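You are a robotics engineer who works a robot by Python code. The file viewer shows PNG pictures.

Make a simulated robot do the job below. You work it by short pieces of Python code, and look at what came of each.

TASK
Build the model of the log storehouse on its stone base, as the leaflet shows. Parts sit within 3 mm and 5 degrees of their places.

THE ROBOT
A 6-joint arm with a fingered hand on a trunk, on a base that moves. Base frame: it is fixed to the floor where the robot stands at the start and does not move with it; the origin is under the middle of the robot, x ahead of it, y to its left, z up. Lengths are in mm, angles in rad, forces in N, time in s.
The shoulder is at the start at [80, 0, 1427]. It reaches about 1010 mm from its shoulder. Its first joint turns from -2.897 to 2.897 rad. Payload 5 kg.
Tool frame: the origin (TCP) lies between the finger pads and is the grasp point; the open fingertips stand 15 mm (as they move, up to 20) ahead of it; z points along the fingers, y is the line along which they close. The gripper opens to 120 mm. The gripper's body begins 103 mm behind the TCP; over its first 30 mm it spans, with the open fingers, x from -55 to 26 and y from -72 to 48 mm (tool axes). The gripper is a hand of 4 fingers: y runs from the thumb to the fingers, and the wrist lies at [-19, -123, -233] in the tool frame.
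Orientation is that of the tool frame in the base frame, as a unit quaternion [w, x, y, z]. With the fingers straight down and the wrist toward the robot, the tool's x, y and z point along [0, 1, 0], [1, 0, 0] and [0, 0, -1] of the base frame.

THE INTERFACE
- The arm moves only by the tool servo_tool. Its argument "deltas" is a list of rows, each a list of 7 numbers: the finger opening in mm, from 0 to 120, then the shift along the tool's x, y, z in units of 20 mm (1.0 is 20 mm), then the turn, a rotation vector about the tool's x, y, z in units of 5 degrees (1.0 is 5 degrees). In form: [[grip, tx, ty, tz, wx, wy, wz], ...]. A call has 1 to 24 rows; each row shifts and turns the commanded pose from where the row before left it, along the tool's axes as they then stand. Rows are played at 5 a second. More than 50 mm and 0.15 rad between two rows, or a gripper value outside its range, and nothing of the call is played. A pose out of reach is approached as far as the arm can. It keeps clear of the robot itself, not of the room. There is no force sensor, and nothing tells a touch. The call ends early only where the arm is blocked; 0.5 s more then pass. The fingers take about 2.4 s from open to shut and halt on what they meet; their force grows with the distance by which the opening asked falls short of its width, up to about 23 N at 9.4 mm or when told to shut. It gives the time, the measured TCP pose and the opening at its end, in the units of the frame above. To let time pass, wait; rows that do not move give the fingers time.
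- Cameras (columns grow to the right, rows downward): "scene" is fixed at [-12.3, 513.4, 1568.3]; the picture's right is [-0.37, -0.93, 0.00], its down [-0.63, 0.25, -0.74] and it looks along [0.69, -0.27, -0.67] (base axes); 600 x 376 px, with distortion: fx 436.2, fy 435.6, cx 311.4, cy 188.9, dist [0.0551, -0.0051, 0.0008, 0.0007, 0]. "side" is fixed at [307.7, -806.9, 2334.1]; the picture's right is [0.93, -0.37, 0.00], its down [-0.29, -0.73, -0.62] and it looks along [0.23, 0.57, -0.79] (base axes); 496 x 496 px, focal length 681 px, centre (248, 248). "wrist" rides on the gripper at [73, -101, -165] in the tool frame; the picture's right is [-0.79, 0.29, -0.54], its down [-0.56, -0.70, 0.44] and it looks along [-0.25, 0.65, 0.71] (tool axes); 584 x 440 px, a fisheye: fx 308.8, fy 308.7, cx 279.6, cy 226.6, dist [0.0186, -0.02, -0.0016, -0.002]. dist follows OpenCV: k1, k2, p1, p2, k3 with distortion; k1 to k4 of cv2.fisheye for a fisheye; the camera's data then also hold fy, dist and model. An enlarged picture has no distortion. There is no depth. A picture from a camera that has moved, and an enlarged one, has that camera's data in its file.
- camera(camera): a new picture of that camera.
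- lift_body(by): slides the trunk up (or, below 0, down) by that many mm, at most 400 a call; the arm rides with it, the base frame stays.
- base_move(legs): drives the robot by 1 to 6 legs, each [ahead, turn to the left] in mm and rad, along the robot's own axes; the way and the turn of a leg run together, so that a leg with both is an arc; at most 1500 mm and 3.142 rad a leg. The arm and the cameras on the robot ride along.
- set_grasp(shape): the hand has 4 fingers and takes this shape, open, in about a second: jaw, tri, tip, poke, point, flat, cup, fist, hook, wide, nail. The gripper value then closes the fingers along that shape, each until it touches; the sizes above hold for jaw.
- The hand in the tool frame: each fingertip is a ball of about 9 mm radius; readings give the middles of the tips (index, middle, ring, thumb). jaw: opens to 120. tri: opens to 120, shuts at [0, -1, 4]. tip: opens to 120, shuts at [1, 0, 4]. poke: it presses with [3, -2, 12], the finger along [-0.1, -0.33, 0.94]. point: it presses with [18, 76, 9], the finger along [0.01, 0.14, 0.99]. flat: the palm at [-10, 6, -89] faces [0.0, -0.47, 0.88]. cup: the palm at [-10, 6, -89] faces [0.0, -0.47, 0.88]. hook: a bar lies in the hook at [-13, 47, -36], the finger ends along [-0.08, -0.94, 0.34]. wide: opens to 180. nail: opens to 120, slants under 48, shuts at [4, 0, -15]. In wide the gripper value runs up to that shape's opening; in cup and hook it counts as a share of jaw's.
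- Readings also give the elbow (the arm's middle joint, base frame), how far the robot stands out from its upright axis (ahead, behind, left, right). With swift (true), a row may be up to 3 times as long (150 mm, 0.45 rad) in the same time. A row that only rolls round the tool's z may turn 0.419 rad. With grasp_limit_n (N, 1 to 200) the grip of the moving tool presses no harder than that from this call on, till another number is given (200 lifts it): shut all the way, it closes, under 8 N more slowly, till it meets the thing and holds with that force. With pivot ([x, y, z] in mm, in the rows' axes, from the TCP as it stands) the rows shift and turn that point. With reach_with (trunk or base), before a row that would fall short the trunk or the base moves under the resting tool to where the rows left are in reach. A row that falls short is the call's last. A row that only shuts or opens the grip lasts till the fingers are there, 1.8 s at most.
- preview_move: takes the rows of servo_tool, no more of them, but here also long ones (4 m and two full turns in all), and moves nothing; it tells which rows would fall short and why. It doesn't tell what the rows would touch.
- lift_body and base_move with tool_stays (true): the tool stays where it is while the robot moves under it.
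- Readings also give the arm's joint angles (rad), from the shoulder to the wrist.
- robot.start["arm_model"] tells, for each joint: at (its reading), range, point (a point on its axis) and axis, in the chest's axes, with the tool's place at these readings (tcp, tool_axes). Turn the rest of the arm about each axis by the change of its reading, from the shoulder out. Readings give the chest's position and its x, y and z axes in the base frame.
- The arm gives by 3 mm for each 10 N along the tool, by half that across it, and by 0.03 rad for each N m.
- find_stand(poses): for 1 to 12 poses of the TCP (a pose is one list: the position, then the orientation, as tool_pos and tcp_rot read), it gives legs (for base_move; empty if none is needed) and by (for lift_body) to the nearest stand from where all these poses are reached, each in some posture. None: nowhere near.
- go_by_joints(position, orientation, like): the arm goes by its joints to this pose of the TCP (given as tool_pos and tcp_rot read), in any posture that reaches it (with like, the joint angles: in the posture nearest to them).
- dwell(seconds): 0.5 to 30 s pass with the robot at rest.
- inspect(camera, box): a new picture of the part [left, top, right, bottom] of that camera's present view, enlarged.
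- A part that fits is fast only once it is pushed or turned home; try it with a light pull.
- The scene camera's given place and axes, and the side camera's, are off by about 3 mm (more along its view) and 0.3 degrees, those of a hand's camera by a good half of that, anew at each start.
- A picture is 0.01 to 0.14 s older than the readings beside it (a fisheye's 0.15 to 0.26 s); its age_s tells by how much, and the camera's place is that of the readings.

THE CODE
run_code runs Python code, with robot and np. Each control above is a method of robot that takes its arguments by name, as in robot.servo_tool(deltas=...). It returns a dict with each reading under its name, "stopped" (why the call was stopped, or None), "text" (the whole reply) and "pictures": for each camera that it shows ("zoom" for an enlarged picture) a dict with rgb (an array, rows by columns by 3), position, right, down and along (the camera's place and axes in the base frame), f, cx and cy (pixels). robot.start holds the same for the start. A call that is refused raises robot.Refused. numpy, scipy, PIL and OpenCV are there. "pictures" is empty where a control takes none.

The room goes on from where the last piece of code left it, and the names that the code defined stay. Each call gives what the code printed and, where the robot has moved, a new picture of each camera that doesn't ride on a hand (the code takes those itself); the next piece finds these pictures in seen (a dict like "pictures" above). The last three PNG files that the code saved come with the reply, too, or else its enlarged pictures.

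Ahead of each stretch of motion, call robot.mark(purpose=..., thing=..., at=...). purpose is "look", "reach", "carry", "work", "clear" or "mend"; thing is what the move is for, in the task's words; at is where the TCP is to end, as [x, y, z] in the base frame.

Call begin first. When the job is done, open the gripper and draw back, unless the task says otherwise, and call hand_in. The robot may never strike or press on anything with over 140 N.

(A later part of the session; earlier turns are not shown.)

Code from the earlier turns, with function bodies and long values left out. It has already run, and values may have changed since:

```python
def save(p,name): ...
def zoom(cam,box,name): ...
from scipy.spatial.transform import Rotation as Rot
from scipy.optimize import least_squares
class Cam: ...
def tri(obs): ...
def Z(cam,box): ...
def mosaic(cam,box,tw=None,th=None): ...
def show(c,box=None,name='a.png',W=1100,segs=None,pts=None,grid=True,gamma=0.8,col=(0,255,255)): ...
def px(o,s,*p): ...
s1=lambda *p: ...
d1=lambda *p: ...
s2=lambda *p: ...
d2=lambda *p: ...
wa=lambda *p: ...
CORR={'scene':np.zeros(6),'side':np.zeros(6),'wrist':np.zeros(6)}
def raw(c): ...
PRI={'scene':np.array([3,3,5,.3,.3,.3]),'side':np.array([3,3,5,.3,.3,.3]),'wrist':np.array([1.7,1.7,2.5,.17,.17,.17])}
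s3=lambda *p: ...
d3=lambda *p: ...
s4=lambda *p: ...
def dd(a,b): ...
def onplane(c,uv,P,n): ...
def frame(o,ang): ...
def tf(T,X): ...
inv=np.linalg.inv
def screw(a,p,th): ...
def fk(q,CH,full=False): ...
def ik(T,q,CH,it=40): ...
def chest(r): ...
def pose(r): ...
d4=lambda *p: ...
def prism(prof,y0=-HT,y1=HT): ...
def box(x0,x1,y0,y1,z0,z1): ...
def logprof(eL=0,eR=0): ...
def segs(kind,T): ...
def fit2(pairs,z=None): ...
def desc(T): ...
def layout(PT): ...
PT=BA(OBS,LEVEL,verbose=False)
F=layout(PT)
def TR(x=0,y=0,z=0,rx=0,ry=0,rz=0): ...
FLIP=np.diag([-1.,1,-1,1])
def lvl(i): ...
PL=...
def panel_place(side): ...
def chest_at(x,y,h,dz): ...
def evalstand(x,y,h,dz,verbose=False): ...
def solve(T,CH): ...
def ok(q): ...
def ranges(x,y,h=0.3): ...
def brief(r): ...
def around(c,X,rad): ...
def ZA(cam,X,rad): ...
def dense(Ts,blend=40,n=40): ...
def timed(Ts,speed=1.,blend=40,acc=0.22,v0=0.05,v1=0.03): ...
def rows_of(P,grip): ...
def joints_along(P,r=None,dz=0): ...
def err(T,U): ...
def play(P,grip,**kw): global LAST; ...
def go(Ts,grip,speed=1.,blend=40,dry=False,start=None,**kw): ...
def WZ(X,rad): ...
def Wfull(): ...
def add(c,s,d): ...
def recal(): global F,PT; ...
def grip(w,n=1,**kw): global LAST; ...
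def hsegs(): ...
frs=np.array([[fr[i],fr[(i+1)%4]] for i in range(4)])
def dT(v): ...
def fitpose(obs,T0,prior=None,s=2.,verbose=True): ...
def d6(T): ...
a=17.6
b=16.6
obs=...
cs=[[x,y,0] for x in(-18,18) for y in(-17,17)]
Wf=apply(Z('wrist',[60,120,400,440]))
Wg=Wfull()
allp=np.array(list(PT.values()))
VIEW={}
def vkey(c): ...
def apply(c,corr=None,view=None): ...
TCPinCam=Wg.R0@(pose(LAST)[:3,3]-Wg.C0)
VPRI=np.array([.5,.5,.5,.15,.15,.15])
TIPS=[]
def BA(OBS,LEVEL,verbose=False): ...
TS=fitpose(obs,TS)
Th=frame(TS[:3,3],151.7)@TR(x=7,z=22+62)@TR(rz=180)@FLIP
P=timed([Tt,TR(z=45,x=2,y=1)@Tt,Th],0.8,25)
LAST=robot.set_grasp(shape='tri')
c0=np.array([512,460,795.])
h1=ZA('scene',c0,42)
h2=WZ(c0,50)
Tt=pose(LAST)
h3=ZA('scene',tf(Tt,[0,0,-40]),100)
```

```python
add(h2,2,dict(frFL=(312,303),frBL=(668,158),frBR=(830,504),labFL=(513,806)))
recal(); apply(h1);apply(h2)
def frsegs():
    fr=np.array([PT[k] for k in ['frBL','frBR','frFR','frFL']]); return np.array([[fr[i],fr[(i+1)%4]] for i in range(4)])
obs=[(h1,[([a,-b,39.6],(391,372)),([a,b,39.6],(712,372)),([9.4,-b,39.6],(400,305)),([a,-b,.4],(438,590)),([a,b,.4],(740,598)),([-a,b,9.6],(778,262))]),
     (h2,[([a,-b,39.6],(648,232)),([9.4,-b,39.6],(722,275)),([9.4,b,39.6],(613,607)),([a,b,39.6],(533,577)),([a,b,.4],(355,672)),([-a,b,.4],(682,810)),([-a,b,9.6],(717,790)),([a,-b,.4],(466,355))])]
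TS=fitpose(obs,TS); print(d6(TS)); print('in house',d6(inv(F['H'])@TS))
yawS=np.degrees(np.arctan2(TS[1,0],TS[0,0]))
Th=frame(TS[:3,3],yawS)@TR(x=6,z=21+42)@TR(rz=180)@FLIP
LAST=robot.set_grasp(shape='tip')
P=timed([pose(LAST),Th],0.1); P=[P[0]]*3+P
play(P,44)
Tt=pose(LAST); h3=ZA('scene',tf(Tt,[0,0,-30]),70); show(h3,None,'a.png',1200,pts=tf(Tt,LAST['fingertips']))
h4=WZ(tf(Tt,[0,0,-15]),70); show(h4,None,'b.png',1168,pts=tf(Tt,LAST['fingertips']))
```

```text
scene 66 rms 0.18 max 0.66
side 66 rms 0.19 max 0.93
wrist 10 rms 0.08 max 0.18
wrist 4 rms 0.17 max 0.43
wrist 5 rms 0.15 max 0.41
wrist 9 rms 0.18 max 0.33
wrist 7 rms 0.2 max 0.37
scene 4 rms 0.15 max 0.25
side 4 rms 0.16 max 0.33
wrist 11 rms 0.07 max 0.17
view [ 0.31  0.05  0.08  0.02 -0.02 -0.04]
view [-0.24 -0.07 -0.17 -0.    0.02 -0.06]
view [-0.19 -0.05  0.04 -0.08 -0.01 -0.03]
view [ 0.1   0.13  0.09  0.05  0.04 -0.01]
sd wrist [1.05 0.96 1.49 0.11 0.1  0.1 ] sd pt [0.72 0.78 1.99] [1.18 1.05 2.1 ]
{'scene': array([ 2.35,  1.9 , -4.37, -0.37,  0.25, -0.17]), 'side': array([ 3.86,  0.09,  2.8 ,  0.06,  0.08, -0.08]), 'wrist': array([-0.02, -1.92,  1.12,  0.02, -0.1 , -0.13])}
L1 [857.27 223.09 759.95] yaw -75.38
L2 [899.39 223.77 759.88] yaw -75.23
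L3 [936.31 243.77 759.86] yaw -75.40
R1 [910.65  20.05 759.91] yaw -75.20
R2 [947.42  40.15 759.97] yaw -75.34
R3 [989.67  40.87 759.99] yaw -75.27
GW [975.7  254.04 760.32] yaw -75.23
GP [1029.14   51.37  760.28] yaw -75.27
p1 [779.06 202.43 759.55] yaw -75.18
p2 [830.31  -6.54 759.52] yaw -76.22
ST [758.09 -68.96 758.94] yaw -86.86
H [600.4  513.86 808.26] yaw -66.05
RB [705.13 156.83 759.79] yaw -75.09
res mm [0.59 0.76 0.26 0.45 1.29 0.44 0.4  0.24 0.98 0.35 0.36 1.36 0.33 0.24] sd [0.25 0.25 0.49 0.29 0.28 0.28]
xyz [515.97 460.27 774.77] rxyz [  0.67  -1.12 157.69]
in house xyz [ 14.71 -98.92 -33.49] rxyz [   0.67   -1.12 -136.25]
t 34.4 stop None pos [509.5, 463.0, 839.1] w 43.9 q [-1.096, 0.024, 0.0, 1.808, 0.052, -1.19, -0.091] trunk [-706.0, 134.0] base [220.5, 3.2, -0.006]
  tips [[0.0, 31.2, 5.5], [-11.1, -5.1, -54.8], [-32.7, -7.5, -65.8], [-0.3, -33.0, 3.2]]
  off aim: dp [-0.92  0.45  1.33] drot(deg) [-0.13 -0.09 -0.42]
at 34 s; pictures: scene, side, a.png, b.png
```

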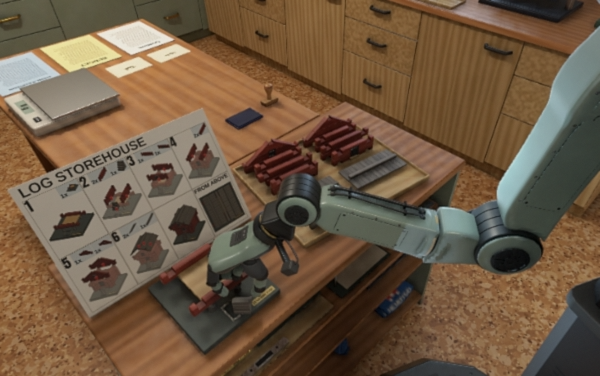

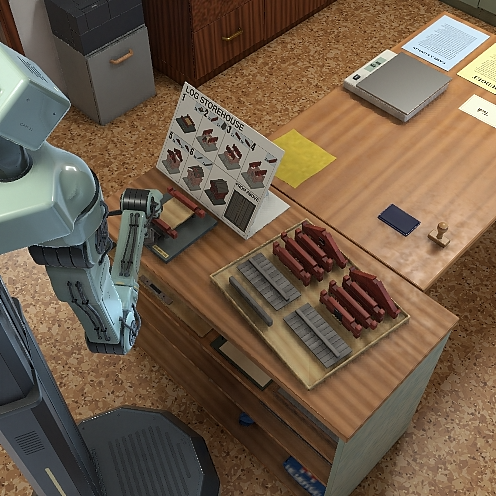

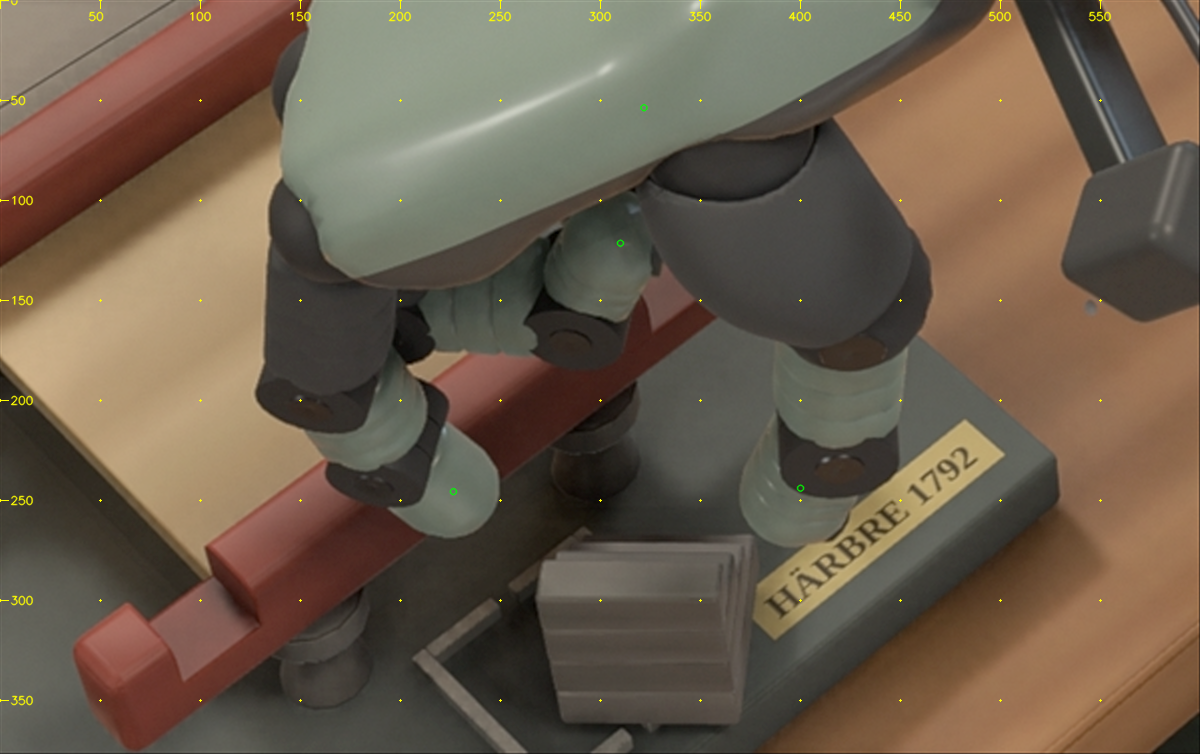

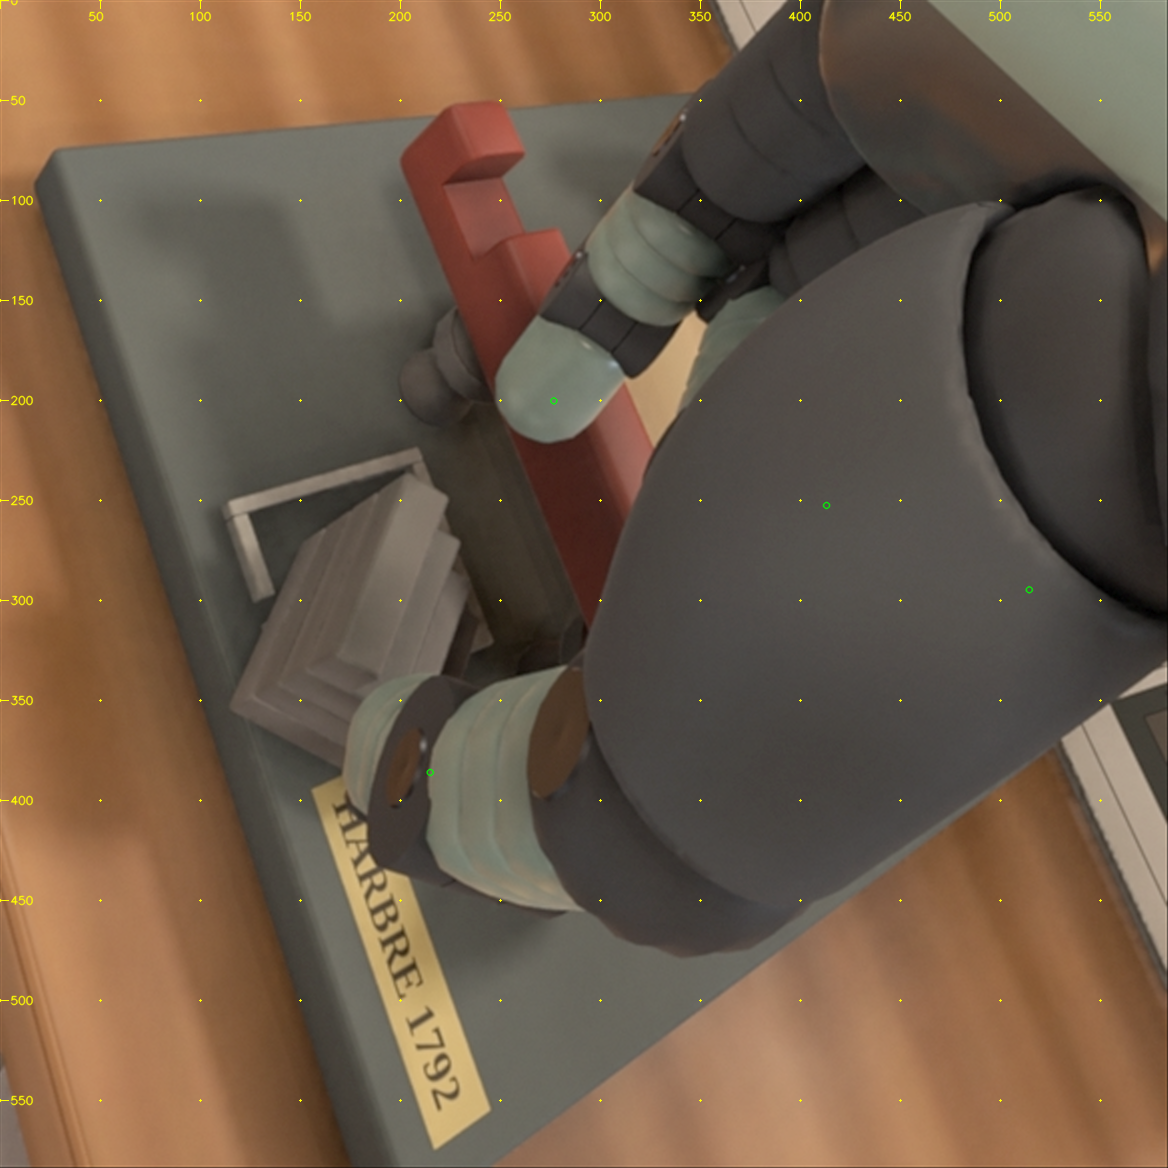

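```python
for nm,(u,v) in dict(DIP=((372,485),(567,278)),PIP=((313,405),(665,143)),tIP=((840,470),(405,768)),tMCP=((852,352),(557,732)),itip=((451,490),(553,388)),ttip=((795,497),(410,745))).items():
    X,e=tri([(h3,np.array(u)/2),(h4,np.array(v)/2)]); print(nm,tf(inv(Tt),X),e)
print('MCP',tf(inv(Tt),onplane(h3,np.array((330,225))/2,tf(Tt,[9,0,0]),Tt[:3,0])))
print('mid DIP',tf(inv(Tt),onplane(h3,np.array((570,342))/2,tf(Tt,[-1,0,0]),Tt[:3,0])))
```

```text
DIP [ 10.94  41.44 -10.47] [0.93 0.93]
PIP [ 16.11  46.21 -41.22] [1.27 1.27]
tIP [ 14.51 -44.36 -23.83] [0.11 0.11]
tMCP [ 19.19 -50.56 -64.41] [0.55 0.55]
itip [ 2.23 30.66  2.03] [0.08 0.08]
ttip [  6.14 -33.51  -3.02] [0.18 0.18]
MCP [  9.    37.85 -85.  ]
mid DIP [ -1.     4.17 -39.24]
at 34 s; pictures: none, as the robot has not moved
```

```python
TSf=frame(TS[:3,3],yawS)
G=TR(x=6.5,y=2.0,z=21)@TR(ry=6)@TR(rz=180)@FLIP
Tg=TSf@G; print(Tg[:3,2]); Tp=F['H']@PL['ST']@TR(y=-2)@G
for u,dz in((0,0),(20,0),(0,30),(20,30),(30,40)): print(u,dz,solve(TR(z=u)@Tp,TR(z=dz)@chest(LAST)))
go([TR(z=18)@Tg,Tg],42,speed=0.3,blend=10)
Tt=pose(LAST); h3=ZA('scene',tf(Tt,[0,0,0]),45); show(h3,None,'a.png',1200,pts=tf(Tt,LAST['fingertips']),segs=segs('stairs',TS),grid=False)
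h4=WZ(tf(Tt,[0,0,0]),55); show(h4,None,'b.png',900,pts=tf(Tt,LAST['fingertips']),segs=segs('stairs',TS),grid=False)
print(tf(inv(TSf)@Tt,LAST['fingertips']))
```

```text
[ 0.1  -0.04 -0.99]
0 0 [-1.27  0.76  0.    0.53 -0.35 -1.84  2.38]
20 0 [-1.27  0.72  0.    0.68 -0.36 -1.94  2.35]
0 30 None
20 30 [-1.27  0.8   0.    0.42 -0.34 -1.78  2.41]
30 40 [-1.27  0.8   0.    0.42 -0.34 -1.78  2.41]
rows 5 qmin [-1.14  0.01  0.    1.7  -0.05 -1.2  -0.1 ] qmax [-1.08  0.03  0.    1.8   0.07 -1.07 -0.07] err 0.0
t 35.7 stop None pos [511.3, 460.1, 794.2] w 42.4 q [-1.152, 0.007, 0.0, 1.698, -0.072, -1.051, -0.059] trunk [-706.0, 134.0] base [220.5, 3.2, -0.006]
  tips [[0.0, 31.2, 5.5], [-11.1, -5.1, -54.8], [-32.7, -7.5, -65.8], [0.0, -30.9, 2.5]]
  off aim: dp [ 2.1  -0.79 -1.57] drot(deg) [ 0.08 -0.21  0.15]
[[  3.74 -29.28  14.04]
 [ -0.91   7.17  75.09]
 [-21.21   9.55  88.33]
 [  3.91  32.82  16.86]]
at 36 s; pictures: scene, side, a.png, b.png
```

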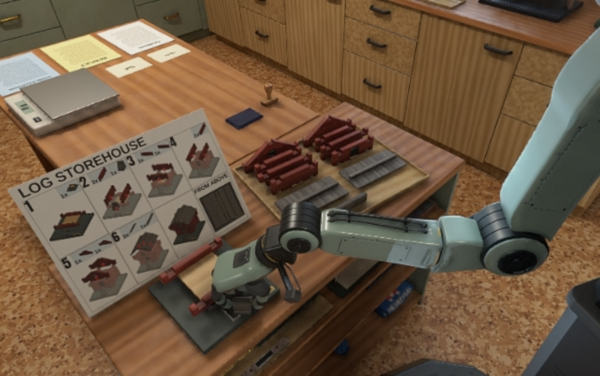

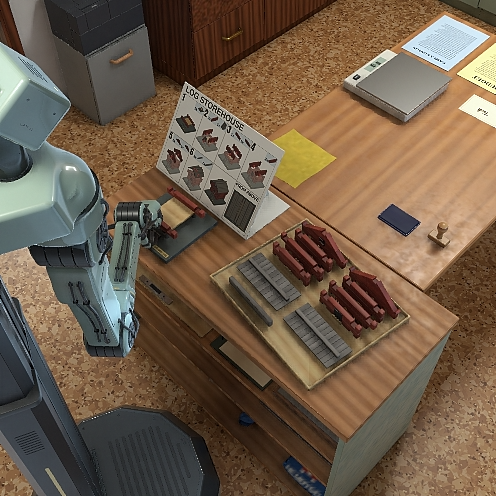

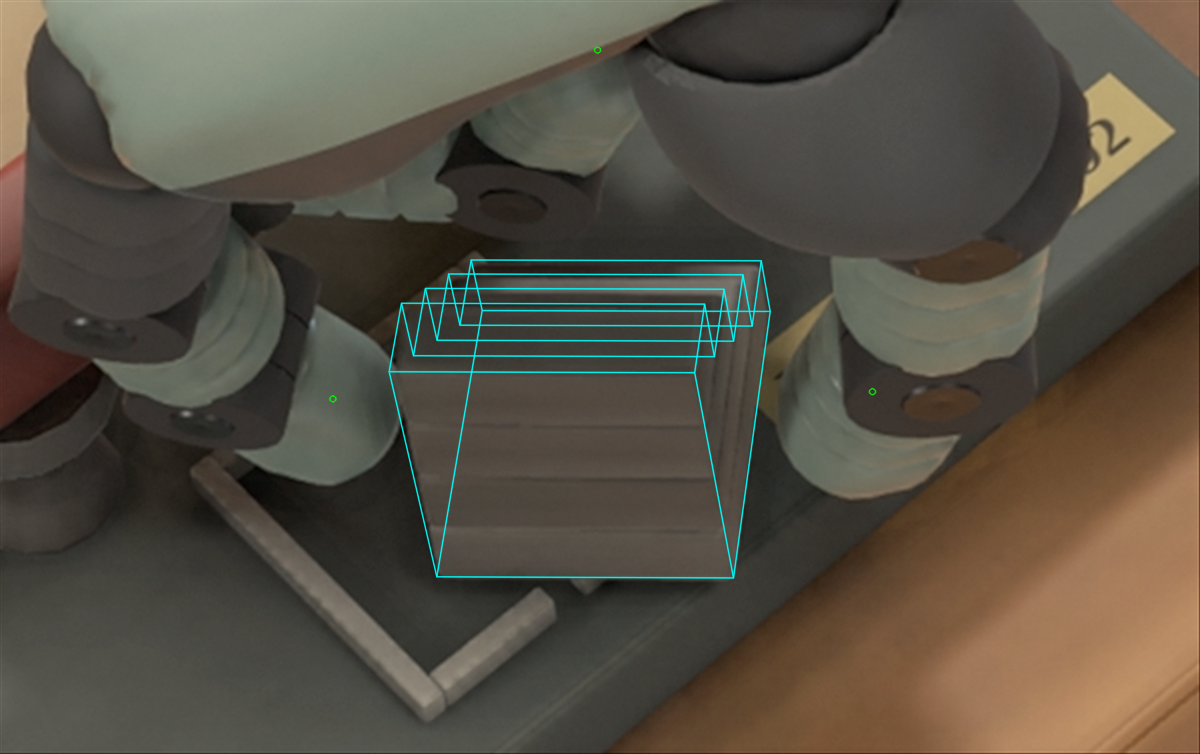

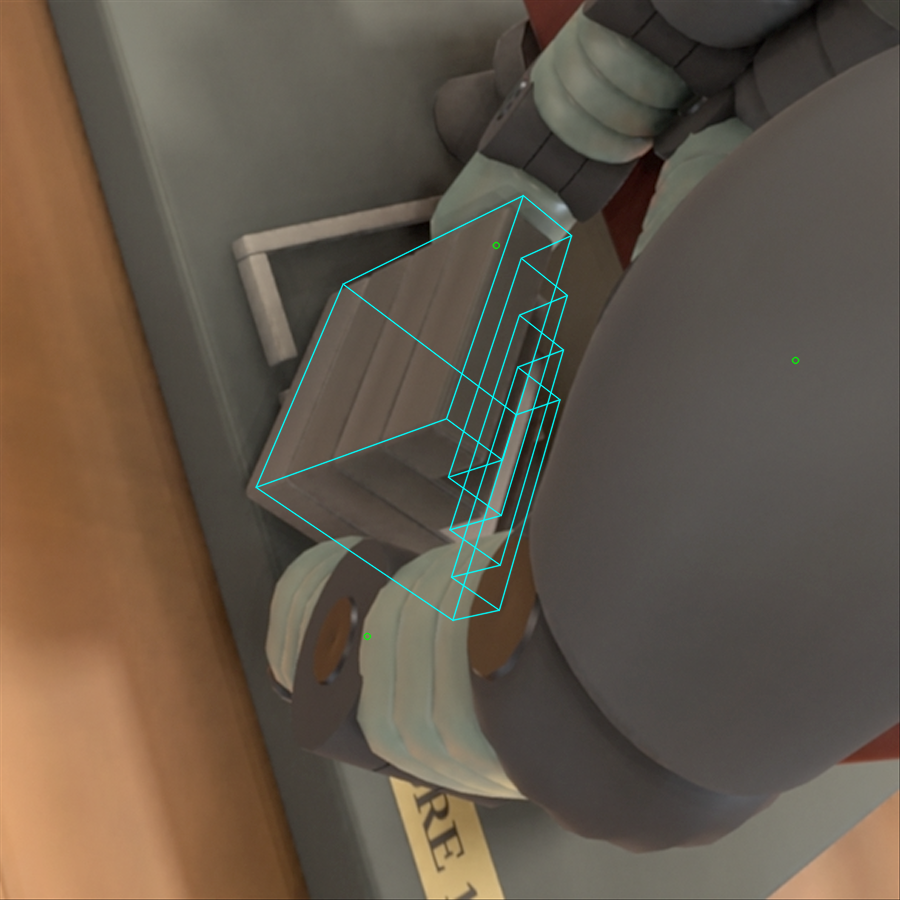

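```python
CMD=None
def mix(A,B,k):
    T=A.copy(); T[:3,3]=A[:3,3]+k*(B[:3,3]-A[:3,3]); T[:3,:3]=Rot.from_rotvec(k*Rot.from_matrix(B[:3,:3]@A[:3,:3].T).as_rotvec()).as_matrix()@A[:3,:3]; return T
CMD=mix(Tg,pose(LAST),0.5)
def play(P,grip,k=0.3,**kw):
    global LAST,CMD
    rows=rows_of(P,grip)
    for i in range(0,len(rows),24):
        LAST=robot.servo_tool(deltas=rows[i:i+24],**kw)
        if LAST['stopped']: break
    brief(LAST); print('  off aim:',err(P[-1],pose(LAST)))
    CMD=pose(LAST) if LAST['stopped'] else mix(P[-1],pose(LAST),k); return LAST
def go(Ts,grip,speed=1.,blend=40,dry=False,**kw):
    P=timed([CMD]+list(Ts),speed,blend); Q=joints_along(P)
    if dry: return P
    return play(P,grip,**kw)
grip(0,grasp_limit_n=5)
Tt=pose(LAST); h5=WZ(tf(Tt,[0,0,0]),55); show(h5,None,'a.png',900,pts=tf(Tt,LAST['fingertips']),segs=segs('stairs',TS),grid=False)
go([TR(x=-6,y=-4,z=9)@CMD],0,speed=0.2)
Tt2=pose(LAST); h6=WZ(tf(Tt2,[0,0,0]),55); show(h6,None,'b.png',900,pts=tf(Tt2,LAST['fingertips']),segs=segs('stairs',Tt2@inv(Tt)@TS),grid=False)
h3=ZA('scene',tf(Tt2,[0,0,0]),45); show(h3,None,'c.png',1200,pts=tf(Tt2,LAST['fingertips']),segs=segs('stairs',Tt2@inv(Tt)@TS),grid=False)
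```

```text
t 37.0 stop None pos [511.1, 460.0, 794.5] w 28.5 q [-1.152, 0.005, 0.0, 1.7, -0.072, -1.051, -0.059] trunk [-706.0, 134.0] base [220.5, 3.2, -0.006]
  tips [[0.9, 22.6, 4.9], [-10.6, -5.2, -61.3], [-32.8, -8.0, -71.7], [-0.2, -25.9, 2.9]]
rows 2 qmin [-1.14 -0.    0.    1.7  -0.06 -1.09 -0.08] qmax [-1.13  0.01  0.    1.74 -0.05 -1.06 -0.07] err 0.0
t 37.8 stop None pos [504.7, 456.0, 804.1] w 27.9 q [-1.164, -0.009, 0.0, 1.744, -0.079, -1.08, -0.049] trunk [-706.0, 134.0] base [220.5, 3.2, -0.006]
  tips [[0.9, 22.6, 4.9], [-10.8, -4.0, -66.4], [-32.7, -6.2, -76.3], [-0.2, -25.9, 2.9]]
  off aim: dp [ 0.45 -0.49  0.11] drot(deg) [ 0.14 -0.24 -0.03]
at 38 s; pictures: scene, side, a.png, b.png, c.png
```

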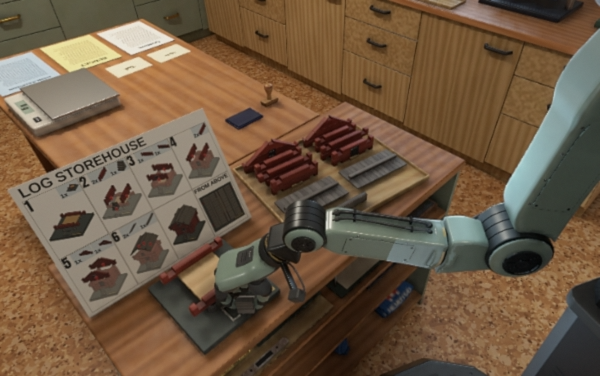

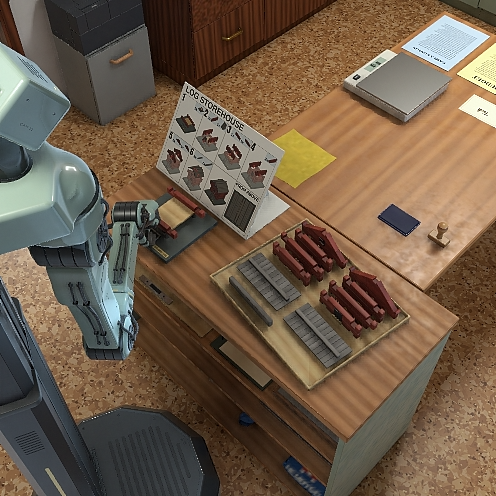

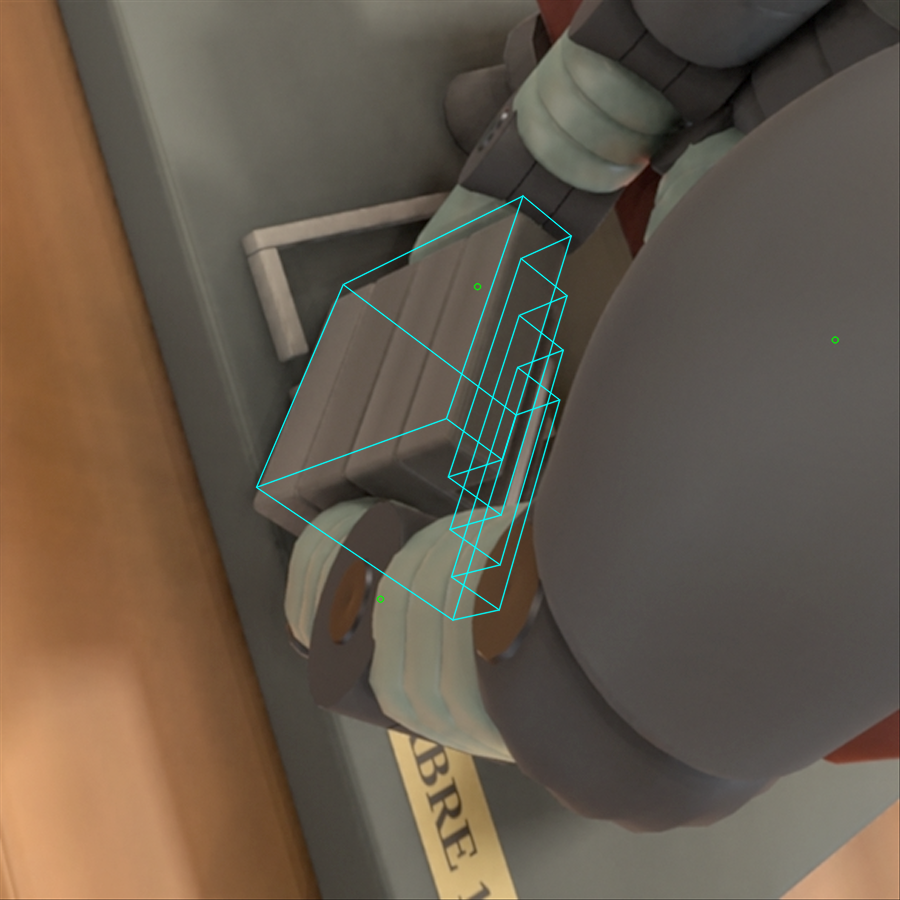

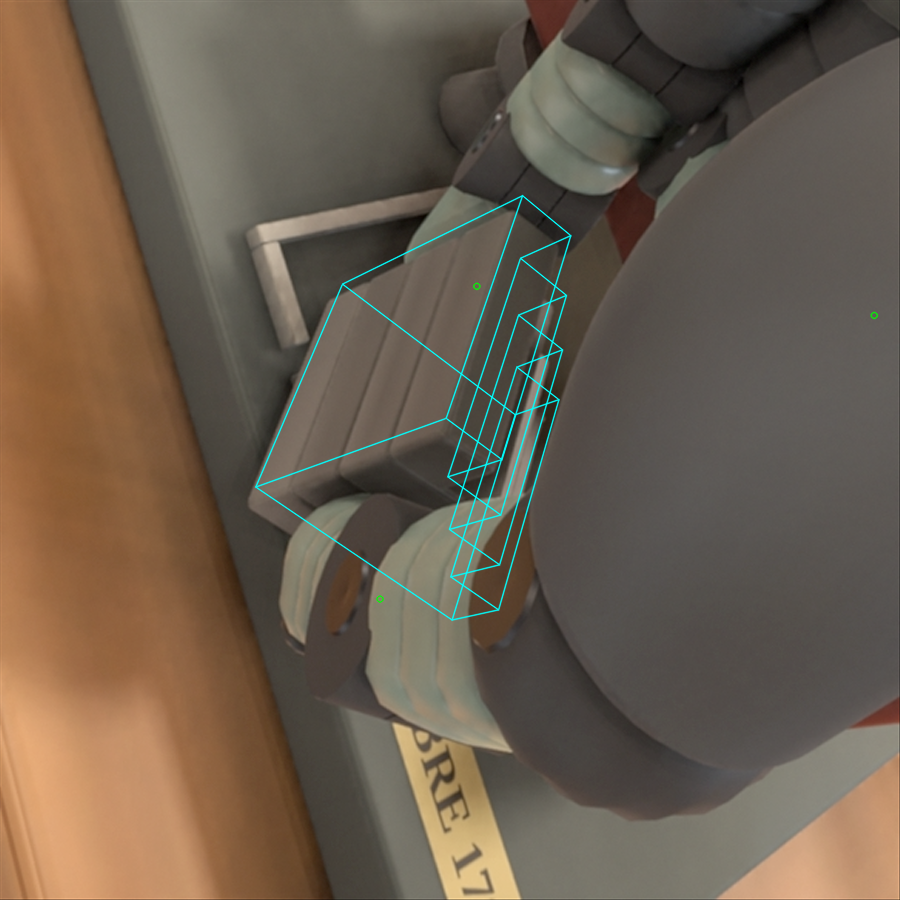

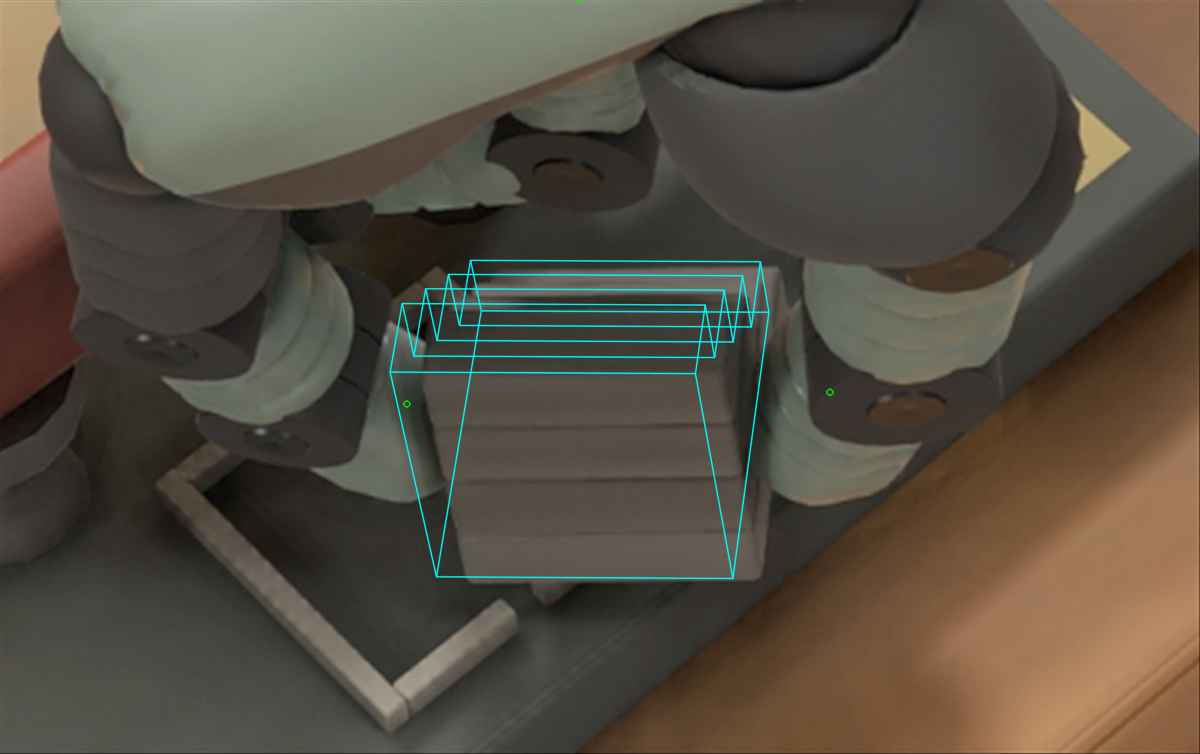

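```python
INH=inv(pose(LAST))@Tt2@inv(Tt)@TS@TR(y=3.3)
H=F['H']; Tp=H@PL['ST']@inv(INH); 
def flatten(T):
    return frame(T[:3,3],np.degrees(np.arctan2(T[1,0],T[0,0])))
print(d6(inv(H)@CMD@INH))
cur=CMD@INH; y0=np.degrees(np.arctan2(cur[1,0],cur[0,0]))-np.degrees(np.arctan2(H[1,0],H[0,0])); print(y0)
y0=(y0+360)%360
W=[H@TR(8,-116,-24,rz=y0-40)@inv(INH),H@TR(2,-108,-25,rz=105)@inv(INH),TR(z=10)@Tp]
robot.mark(purpose='carry',thing='stairs',at=[float(v) for v in Tp[:3,3]])
P=go(W,0,speed=0.9,blend=100,dry=True)
print(np.array([np.r_[(inv(H)@T)[:3,3],tf(inv(H)@T,[2,33,-10]),tf(inv(H)@T,[2,-38,-24])] for T in P]))
print(robot.preview_move(deltas=rows_of(P,0))['text'])
```

```text
xyz [  17.64 -108.96  -23.93] rxyz [   0.79   -1.13 -136.35]
223.65448802531853
rows 24 qmin [-1.41 -0.    0.    0.53 -0.67 -1.93 -0.07] qmax [-1.14  0.77  0.    1.74 -0.06 -1.09  2.37] err 0.0
[[  13.59 -111.1    -4.24  -11.44  -89.42    5.57   36.66 -141.72   19.31]
 [  13.22 -111.25   -4.25  -11.27  -88.96    5.57   35.51 -142.45   19.29]
 [  12.43 -111.58   -4.26  -10.85  -88.03    5.57   32.99 -143.96   19.25]
 [  11.18 -112.08   -4.28  -10.08  -86.71    5.58   28.95 -146.11   19.18]
 [   9.51 -112.76   -4.3    -8.8   -85.2     5.61   23.32 -148.64   19.07]
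 [   7.71 -113.48   -4.33   -7.16  -83.95    5.65   17.03 -150.85   18.94]
 [   6.13 -113.97   -4.36   -5.09  -82.89    5.68   10.81 -152.26   18.8 ]
 [   4.85 -114.13   -4.41   -2.55  -81.94    5.69    4.83 -152.75   18.67]
 [   3.88 -113.97   -4.46    0.41  -81.13    5.68   -0.84 -152.33   18.55]
 [   3.21 -113.47   -4.53    3.73  -80.46    5.64   -6.13 -151.01   18.44]
 [   2.85 -112.64   -4.61    7.35  -79.94    5.57  -10.96 -148.78   18.35]
 [   2.71 -111.57   -4.7    11.13  -79.66    5.48  -15.37 -145.78   18.27]
 [   2.58 -110.5    -4.79   14.8   -79.83    5.39  -19.5  -142.26   18.18]
 [   2.45 -109.42   -4.87   18.29  -80.46    5.3   -23.3  -138.28   18.1 ]
 [   2.32 -108.34   -4.96   21.54  -81.5     5.21  -26.73 -133.87   18.01]
 [   2.19 -107.26   -5.05   24.51  -82.95    5.12  -29.74 -129.1    17.92]
 [   2.07 -106.19   -5.14   27.16  -84.74    5.04  -32.28 -124.     17.82]
 [   1.92 -104.62   -5.3    29.42  -86.37    4.88  -34.32 -118.16   17.66]
 [   1.75 -101.87   -5.64   31.23  -87.03    4.55  -35.86 -110.98   17.31]
 [   1.57  -98.31   -6.1    32.44  -86.64    4.09  -36.79 -103.43   16.84]
 [   1.39  -94.44   -6.63   33.16  -85.51    3.57  -37.27  -96.21   16.31]
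 [   1.24  -90.7    -7.14   33.55  -83.99    3.06  -37.46  -89.78   15.79]
 [   1.11  -87.49   -7.59   33.72  -82.47    2.61  -37.49  -84.57   15.35]
 [   1.02  -85.19   -7.91   33.78  -81.27    2.29  -37.45  -80.95   15.02]
 [   0.97  -83.91   -8.09   33.8   -80.58    2.11  -37.42  -79.     14.84]]
every row is in reach
fingertips at the last pose, as now bent (base frame): [[534.0, 458.0, 795.0], [520.0, 482.0, 867.0], [500.0, 476.0, 879.0], [513.0, 502.0, 796.0]]
at 38 s; pictures: scene, side
```

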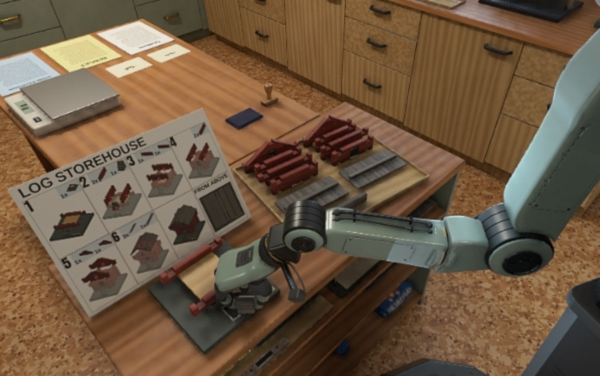

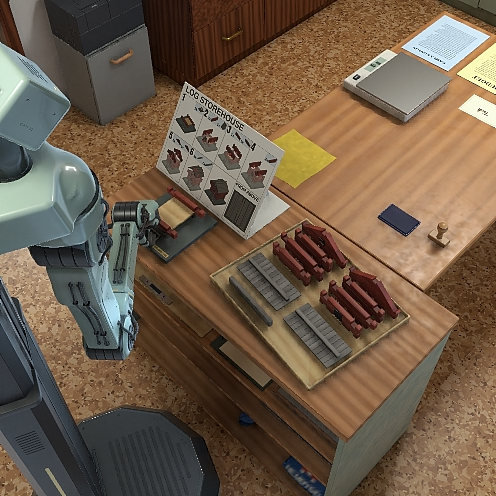

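```python
play(P,0)
Tt=pose(LAST); c0=tf(Tt@INH,[0,0,10])
h1=ZA('scene',c0,40); show(h1,None,'a.png',1200,segs=np.r_[segs('stairs',Tt@INH),frsegs()],grid=False)
h2=WZ(c0,50); show(h2,None,'b.png',1168,segs=np.r_[segs('stairs',Tt@INH),frsegs()],grid=False)
h3=ZA('side',c0,55); show(h3,None,'c.png',992,segs=np.r_[segs('stairs',Tt@INH),frsegs()],grid=False)
```

```text
t 43.0 stop None pos [522.1, 478.5, 798.8] w 27.8 q [-1.286, 0.761, 0.0, 0.539, -0.349, -1.878, 2.381] trunk [-706.0, 134.0] base [220.5, 3.2, -0.006]
  tips [[0.9, 22.6, 4.9], [-10.8, -4.0, -66.4], [-32.7, -6.2, -76.3], [-0.2, -25.9, 2.9]]
  off aim: dp [-2.01 -0.42 -1.37] drot(deg) [-0.08 -0.04  0.13]
at 43 s; pictures: scene, side, a.png, b.png, c.png
```

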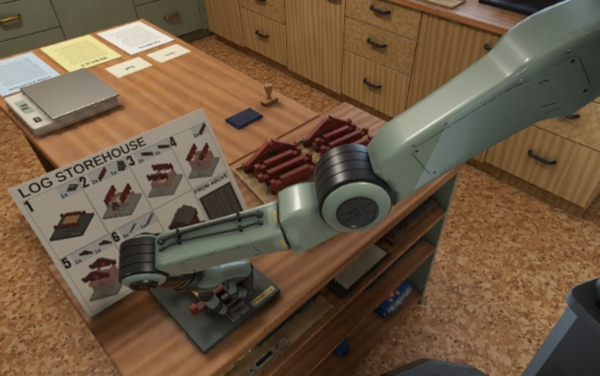

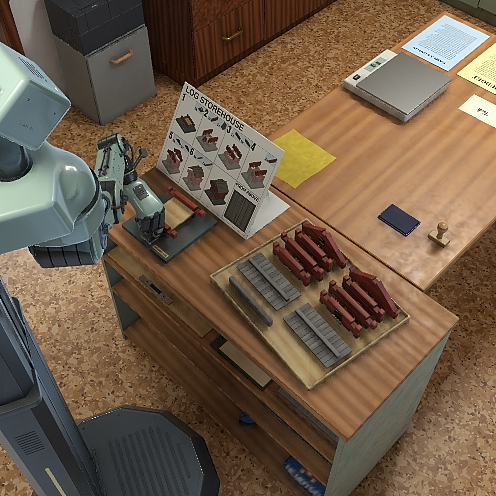

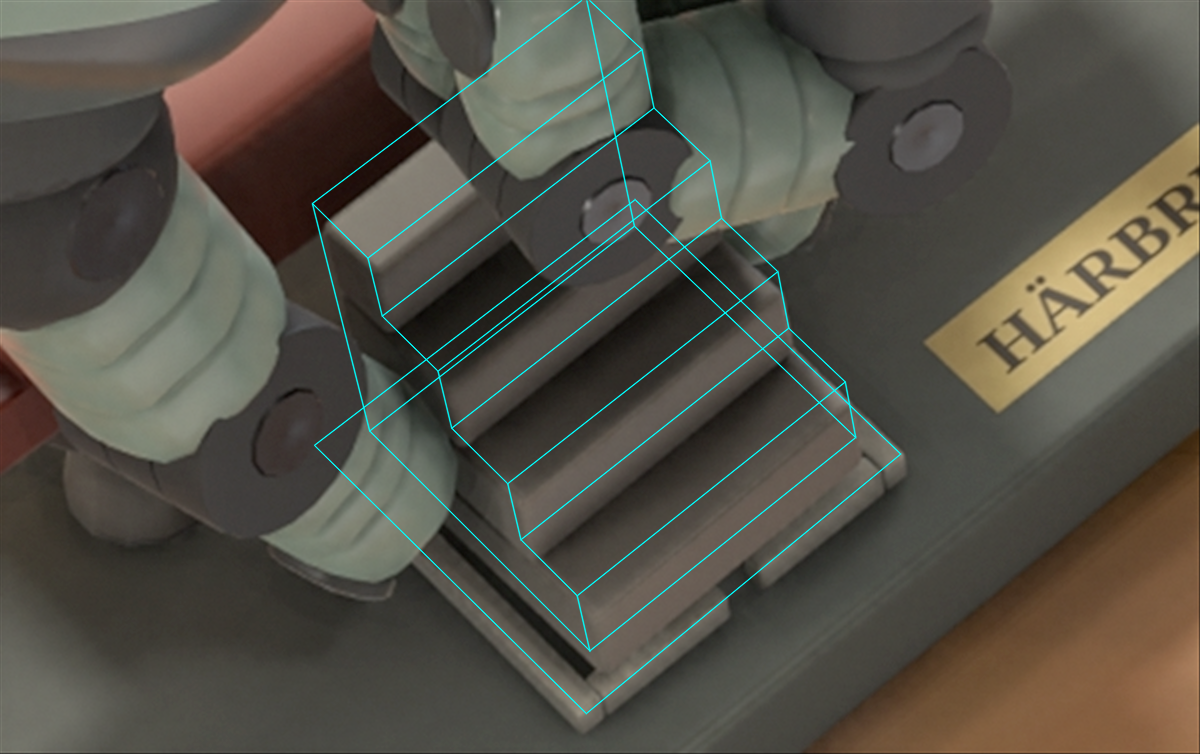

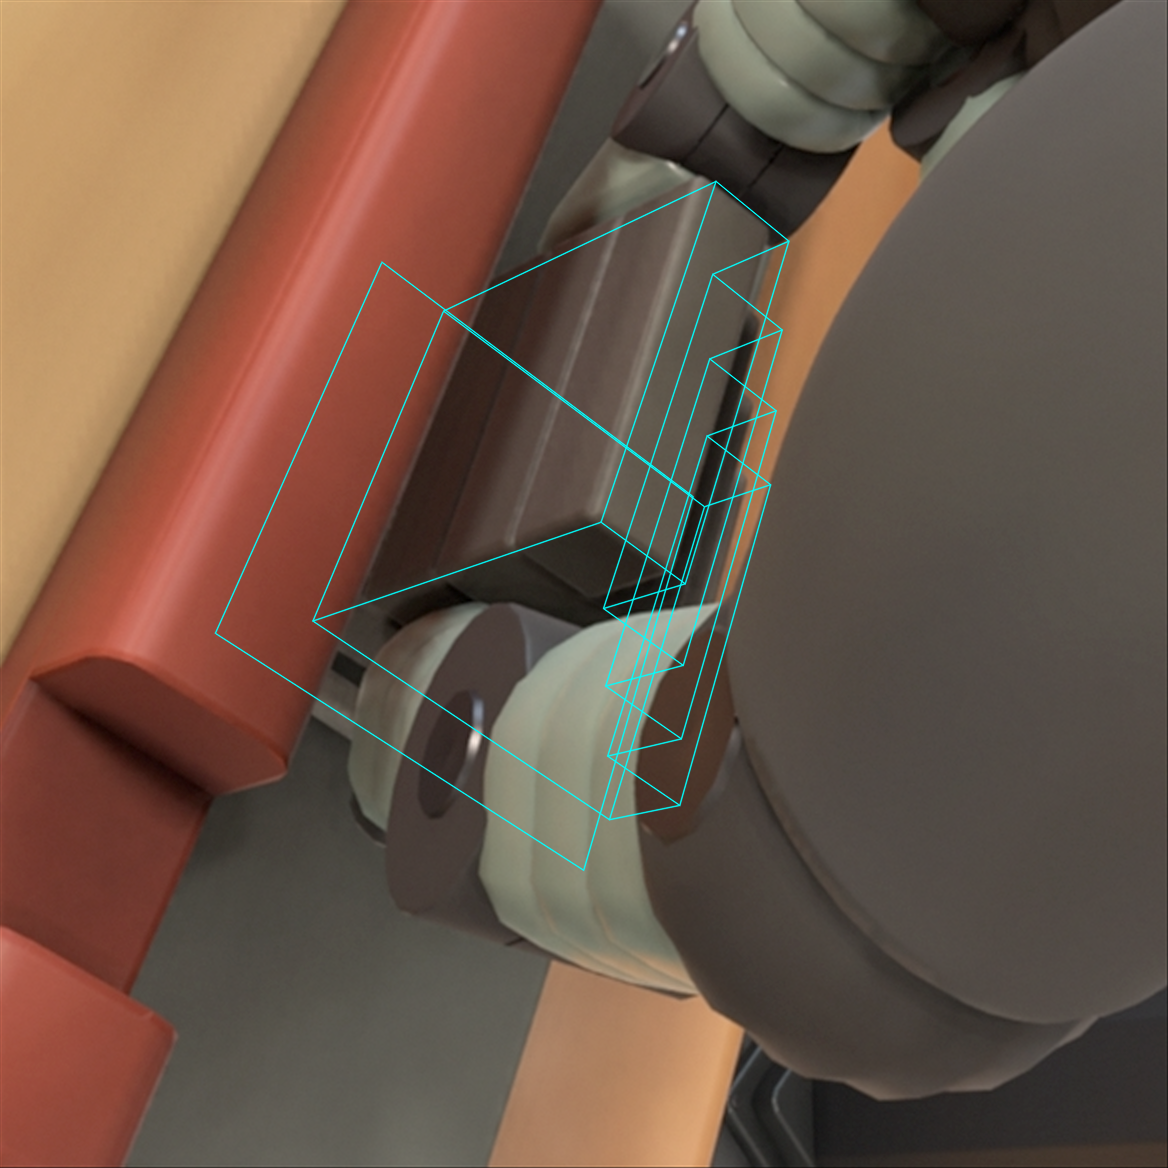

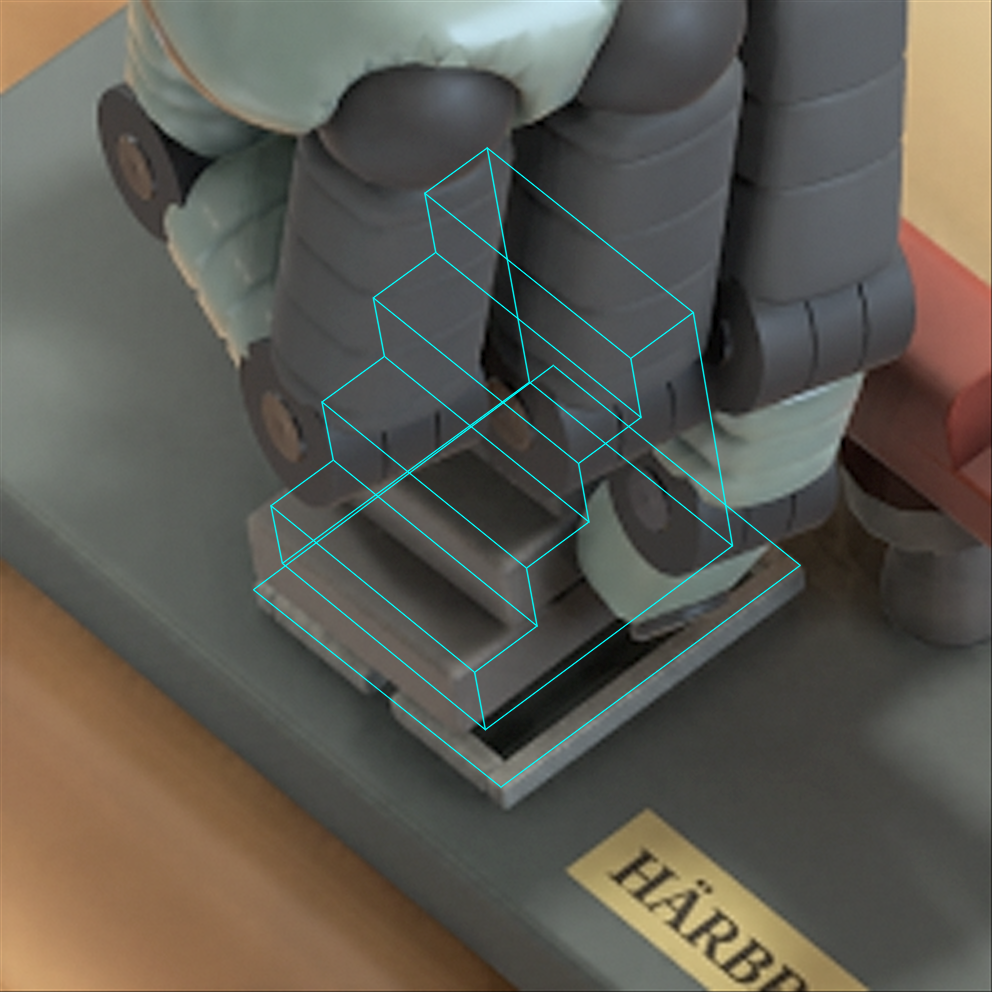

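```python
obs=[(h1,[([a,b,39.6],(326,226)),([9.4,b,39.6],(382,270)),([0.4,b,29.6],(452,386)),([-8.6,b,19.6],(523,500)),([-a,b,9.6],(590,613)),([-a,b,.4],(600,671)),([-8.6,-b,19.6],(777,291)),([-a,-b,9.6],(849,402)),([-a,-b,.4],(861,456))]),
     (h3,[([-a,-b,9.6],(457,676)),([-a,-b,.4],(468,732)),([-a,b,9.6],(250,518)),([-8.6,-b,19.6],(513,568))])]
TS=fitpose(obs,Tt@INH); print('in house',d6(inv(F['H'])@TS))
print('frame',tf(inv(F['H']),[PT[k] for k in ['frBL','frBR','frFR','frFL']]))
print('bottom',tf(inv(F['H'])@TS,cs))
# inner edge of the frame
for c,uv in((h1,(587,688)),(h1,(878,458)),(h3,(503,760)),(h3,(773,565))): print(tf(inv(F['H']),c.onz(np.array(uv)/2,PT['frFL'][2])))
show(h1,None,'a.png',1200,segs=np.r_[segs('stairs',TS),frsegs()],grid=False)
show(h2,None,'b.png',900,segs=np.r_[segs('stairs',TS),frsegs(),hsegs()],grid=False)
```

```text
res mm [0.07 0.4  0.14 0.16 0.26 0.62 0.18 0.19 0.58 0.37 0.34 0.19 0.79] sd [0.23 0.27 0.28 0.54 0.72 0.5 ]
in house xyz [ -1.98 -93.45 -29.21] rxyz [ 1.89  1.04 92.3 ]
frame [[ -20.93  -66.94  -34.13]
 [  20.42  -66.85  -34.32]
 [  20.4  -110.45  -34.27]
 [ -20.44 -111.13  -34.23]]
bottom [[  15.72 -110.76  -29.45]
 [ -18.24 -112.1   -28.33]
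 [  14.27  -74.79  -30.1 ]
 [ -19.68  -76.14  -28.98]]
[[ -18.63 -108.98  -34.23]]
[[  18.46 -109.25  -34.23]]
[[  17.79 -107.82  -34.23]]
[[ 18.37 -68.95 -34.23]]
at 43 s; pictures: a.png, b.png
```

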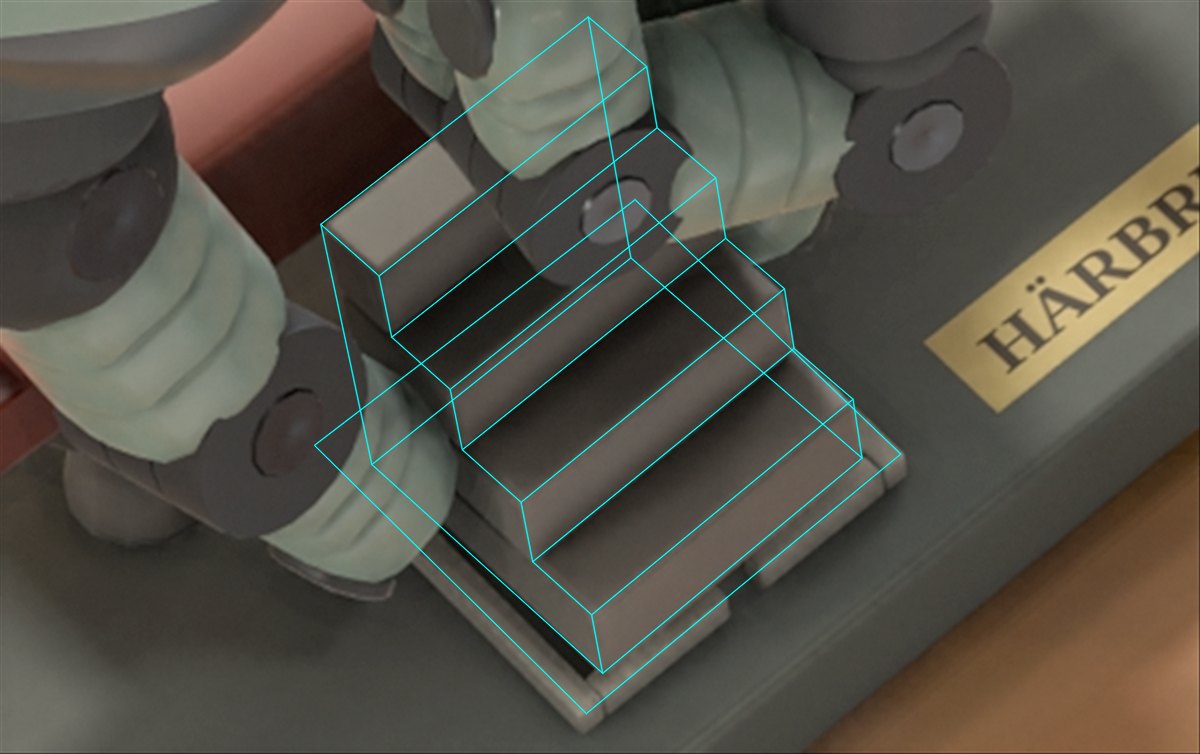

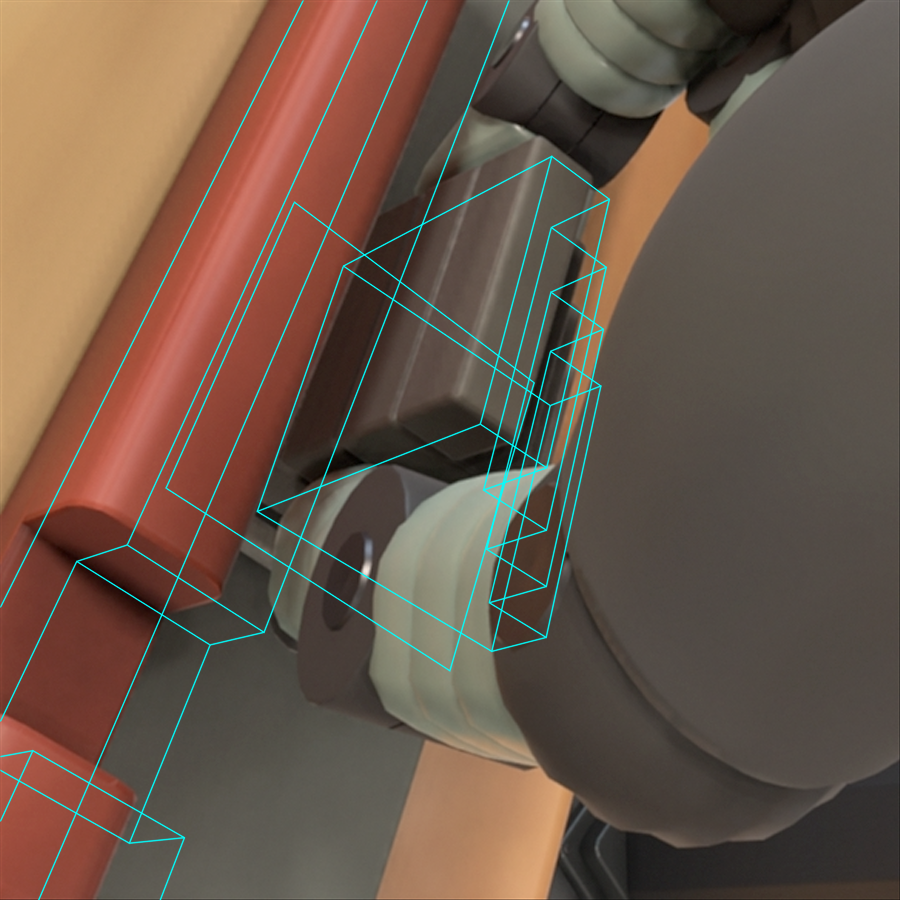

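```python
Wh=apply(Z('wrist',[40,120,360,440])); allp=np.array([v for k,v in PT.items() if k[:2] in('SF','SB','fl','fr','la')])
show(Wh,None,'a.png',1168,pts=allp,grid=False)
```

```text
at 43 s; pictures: a.png
```

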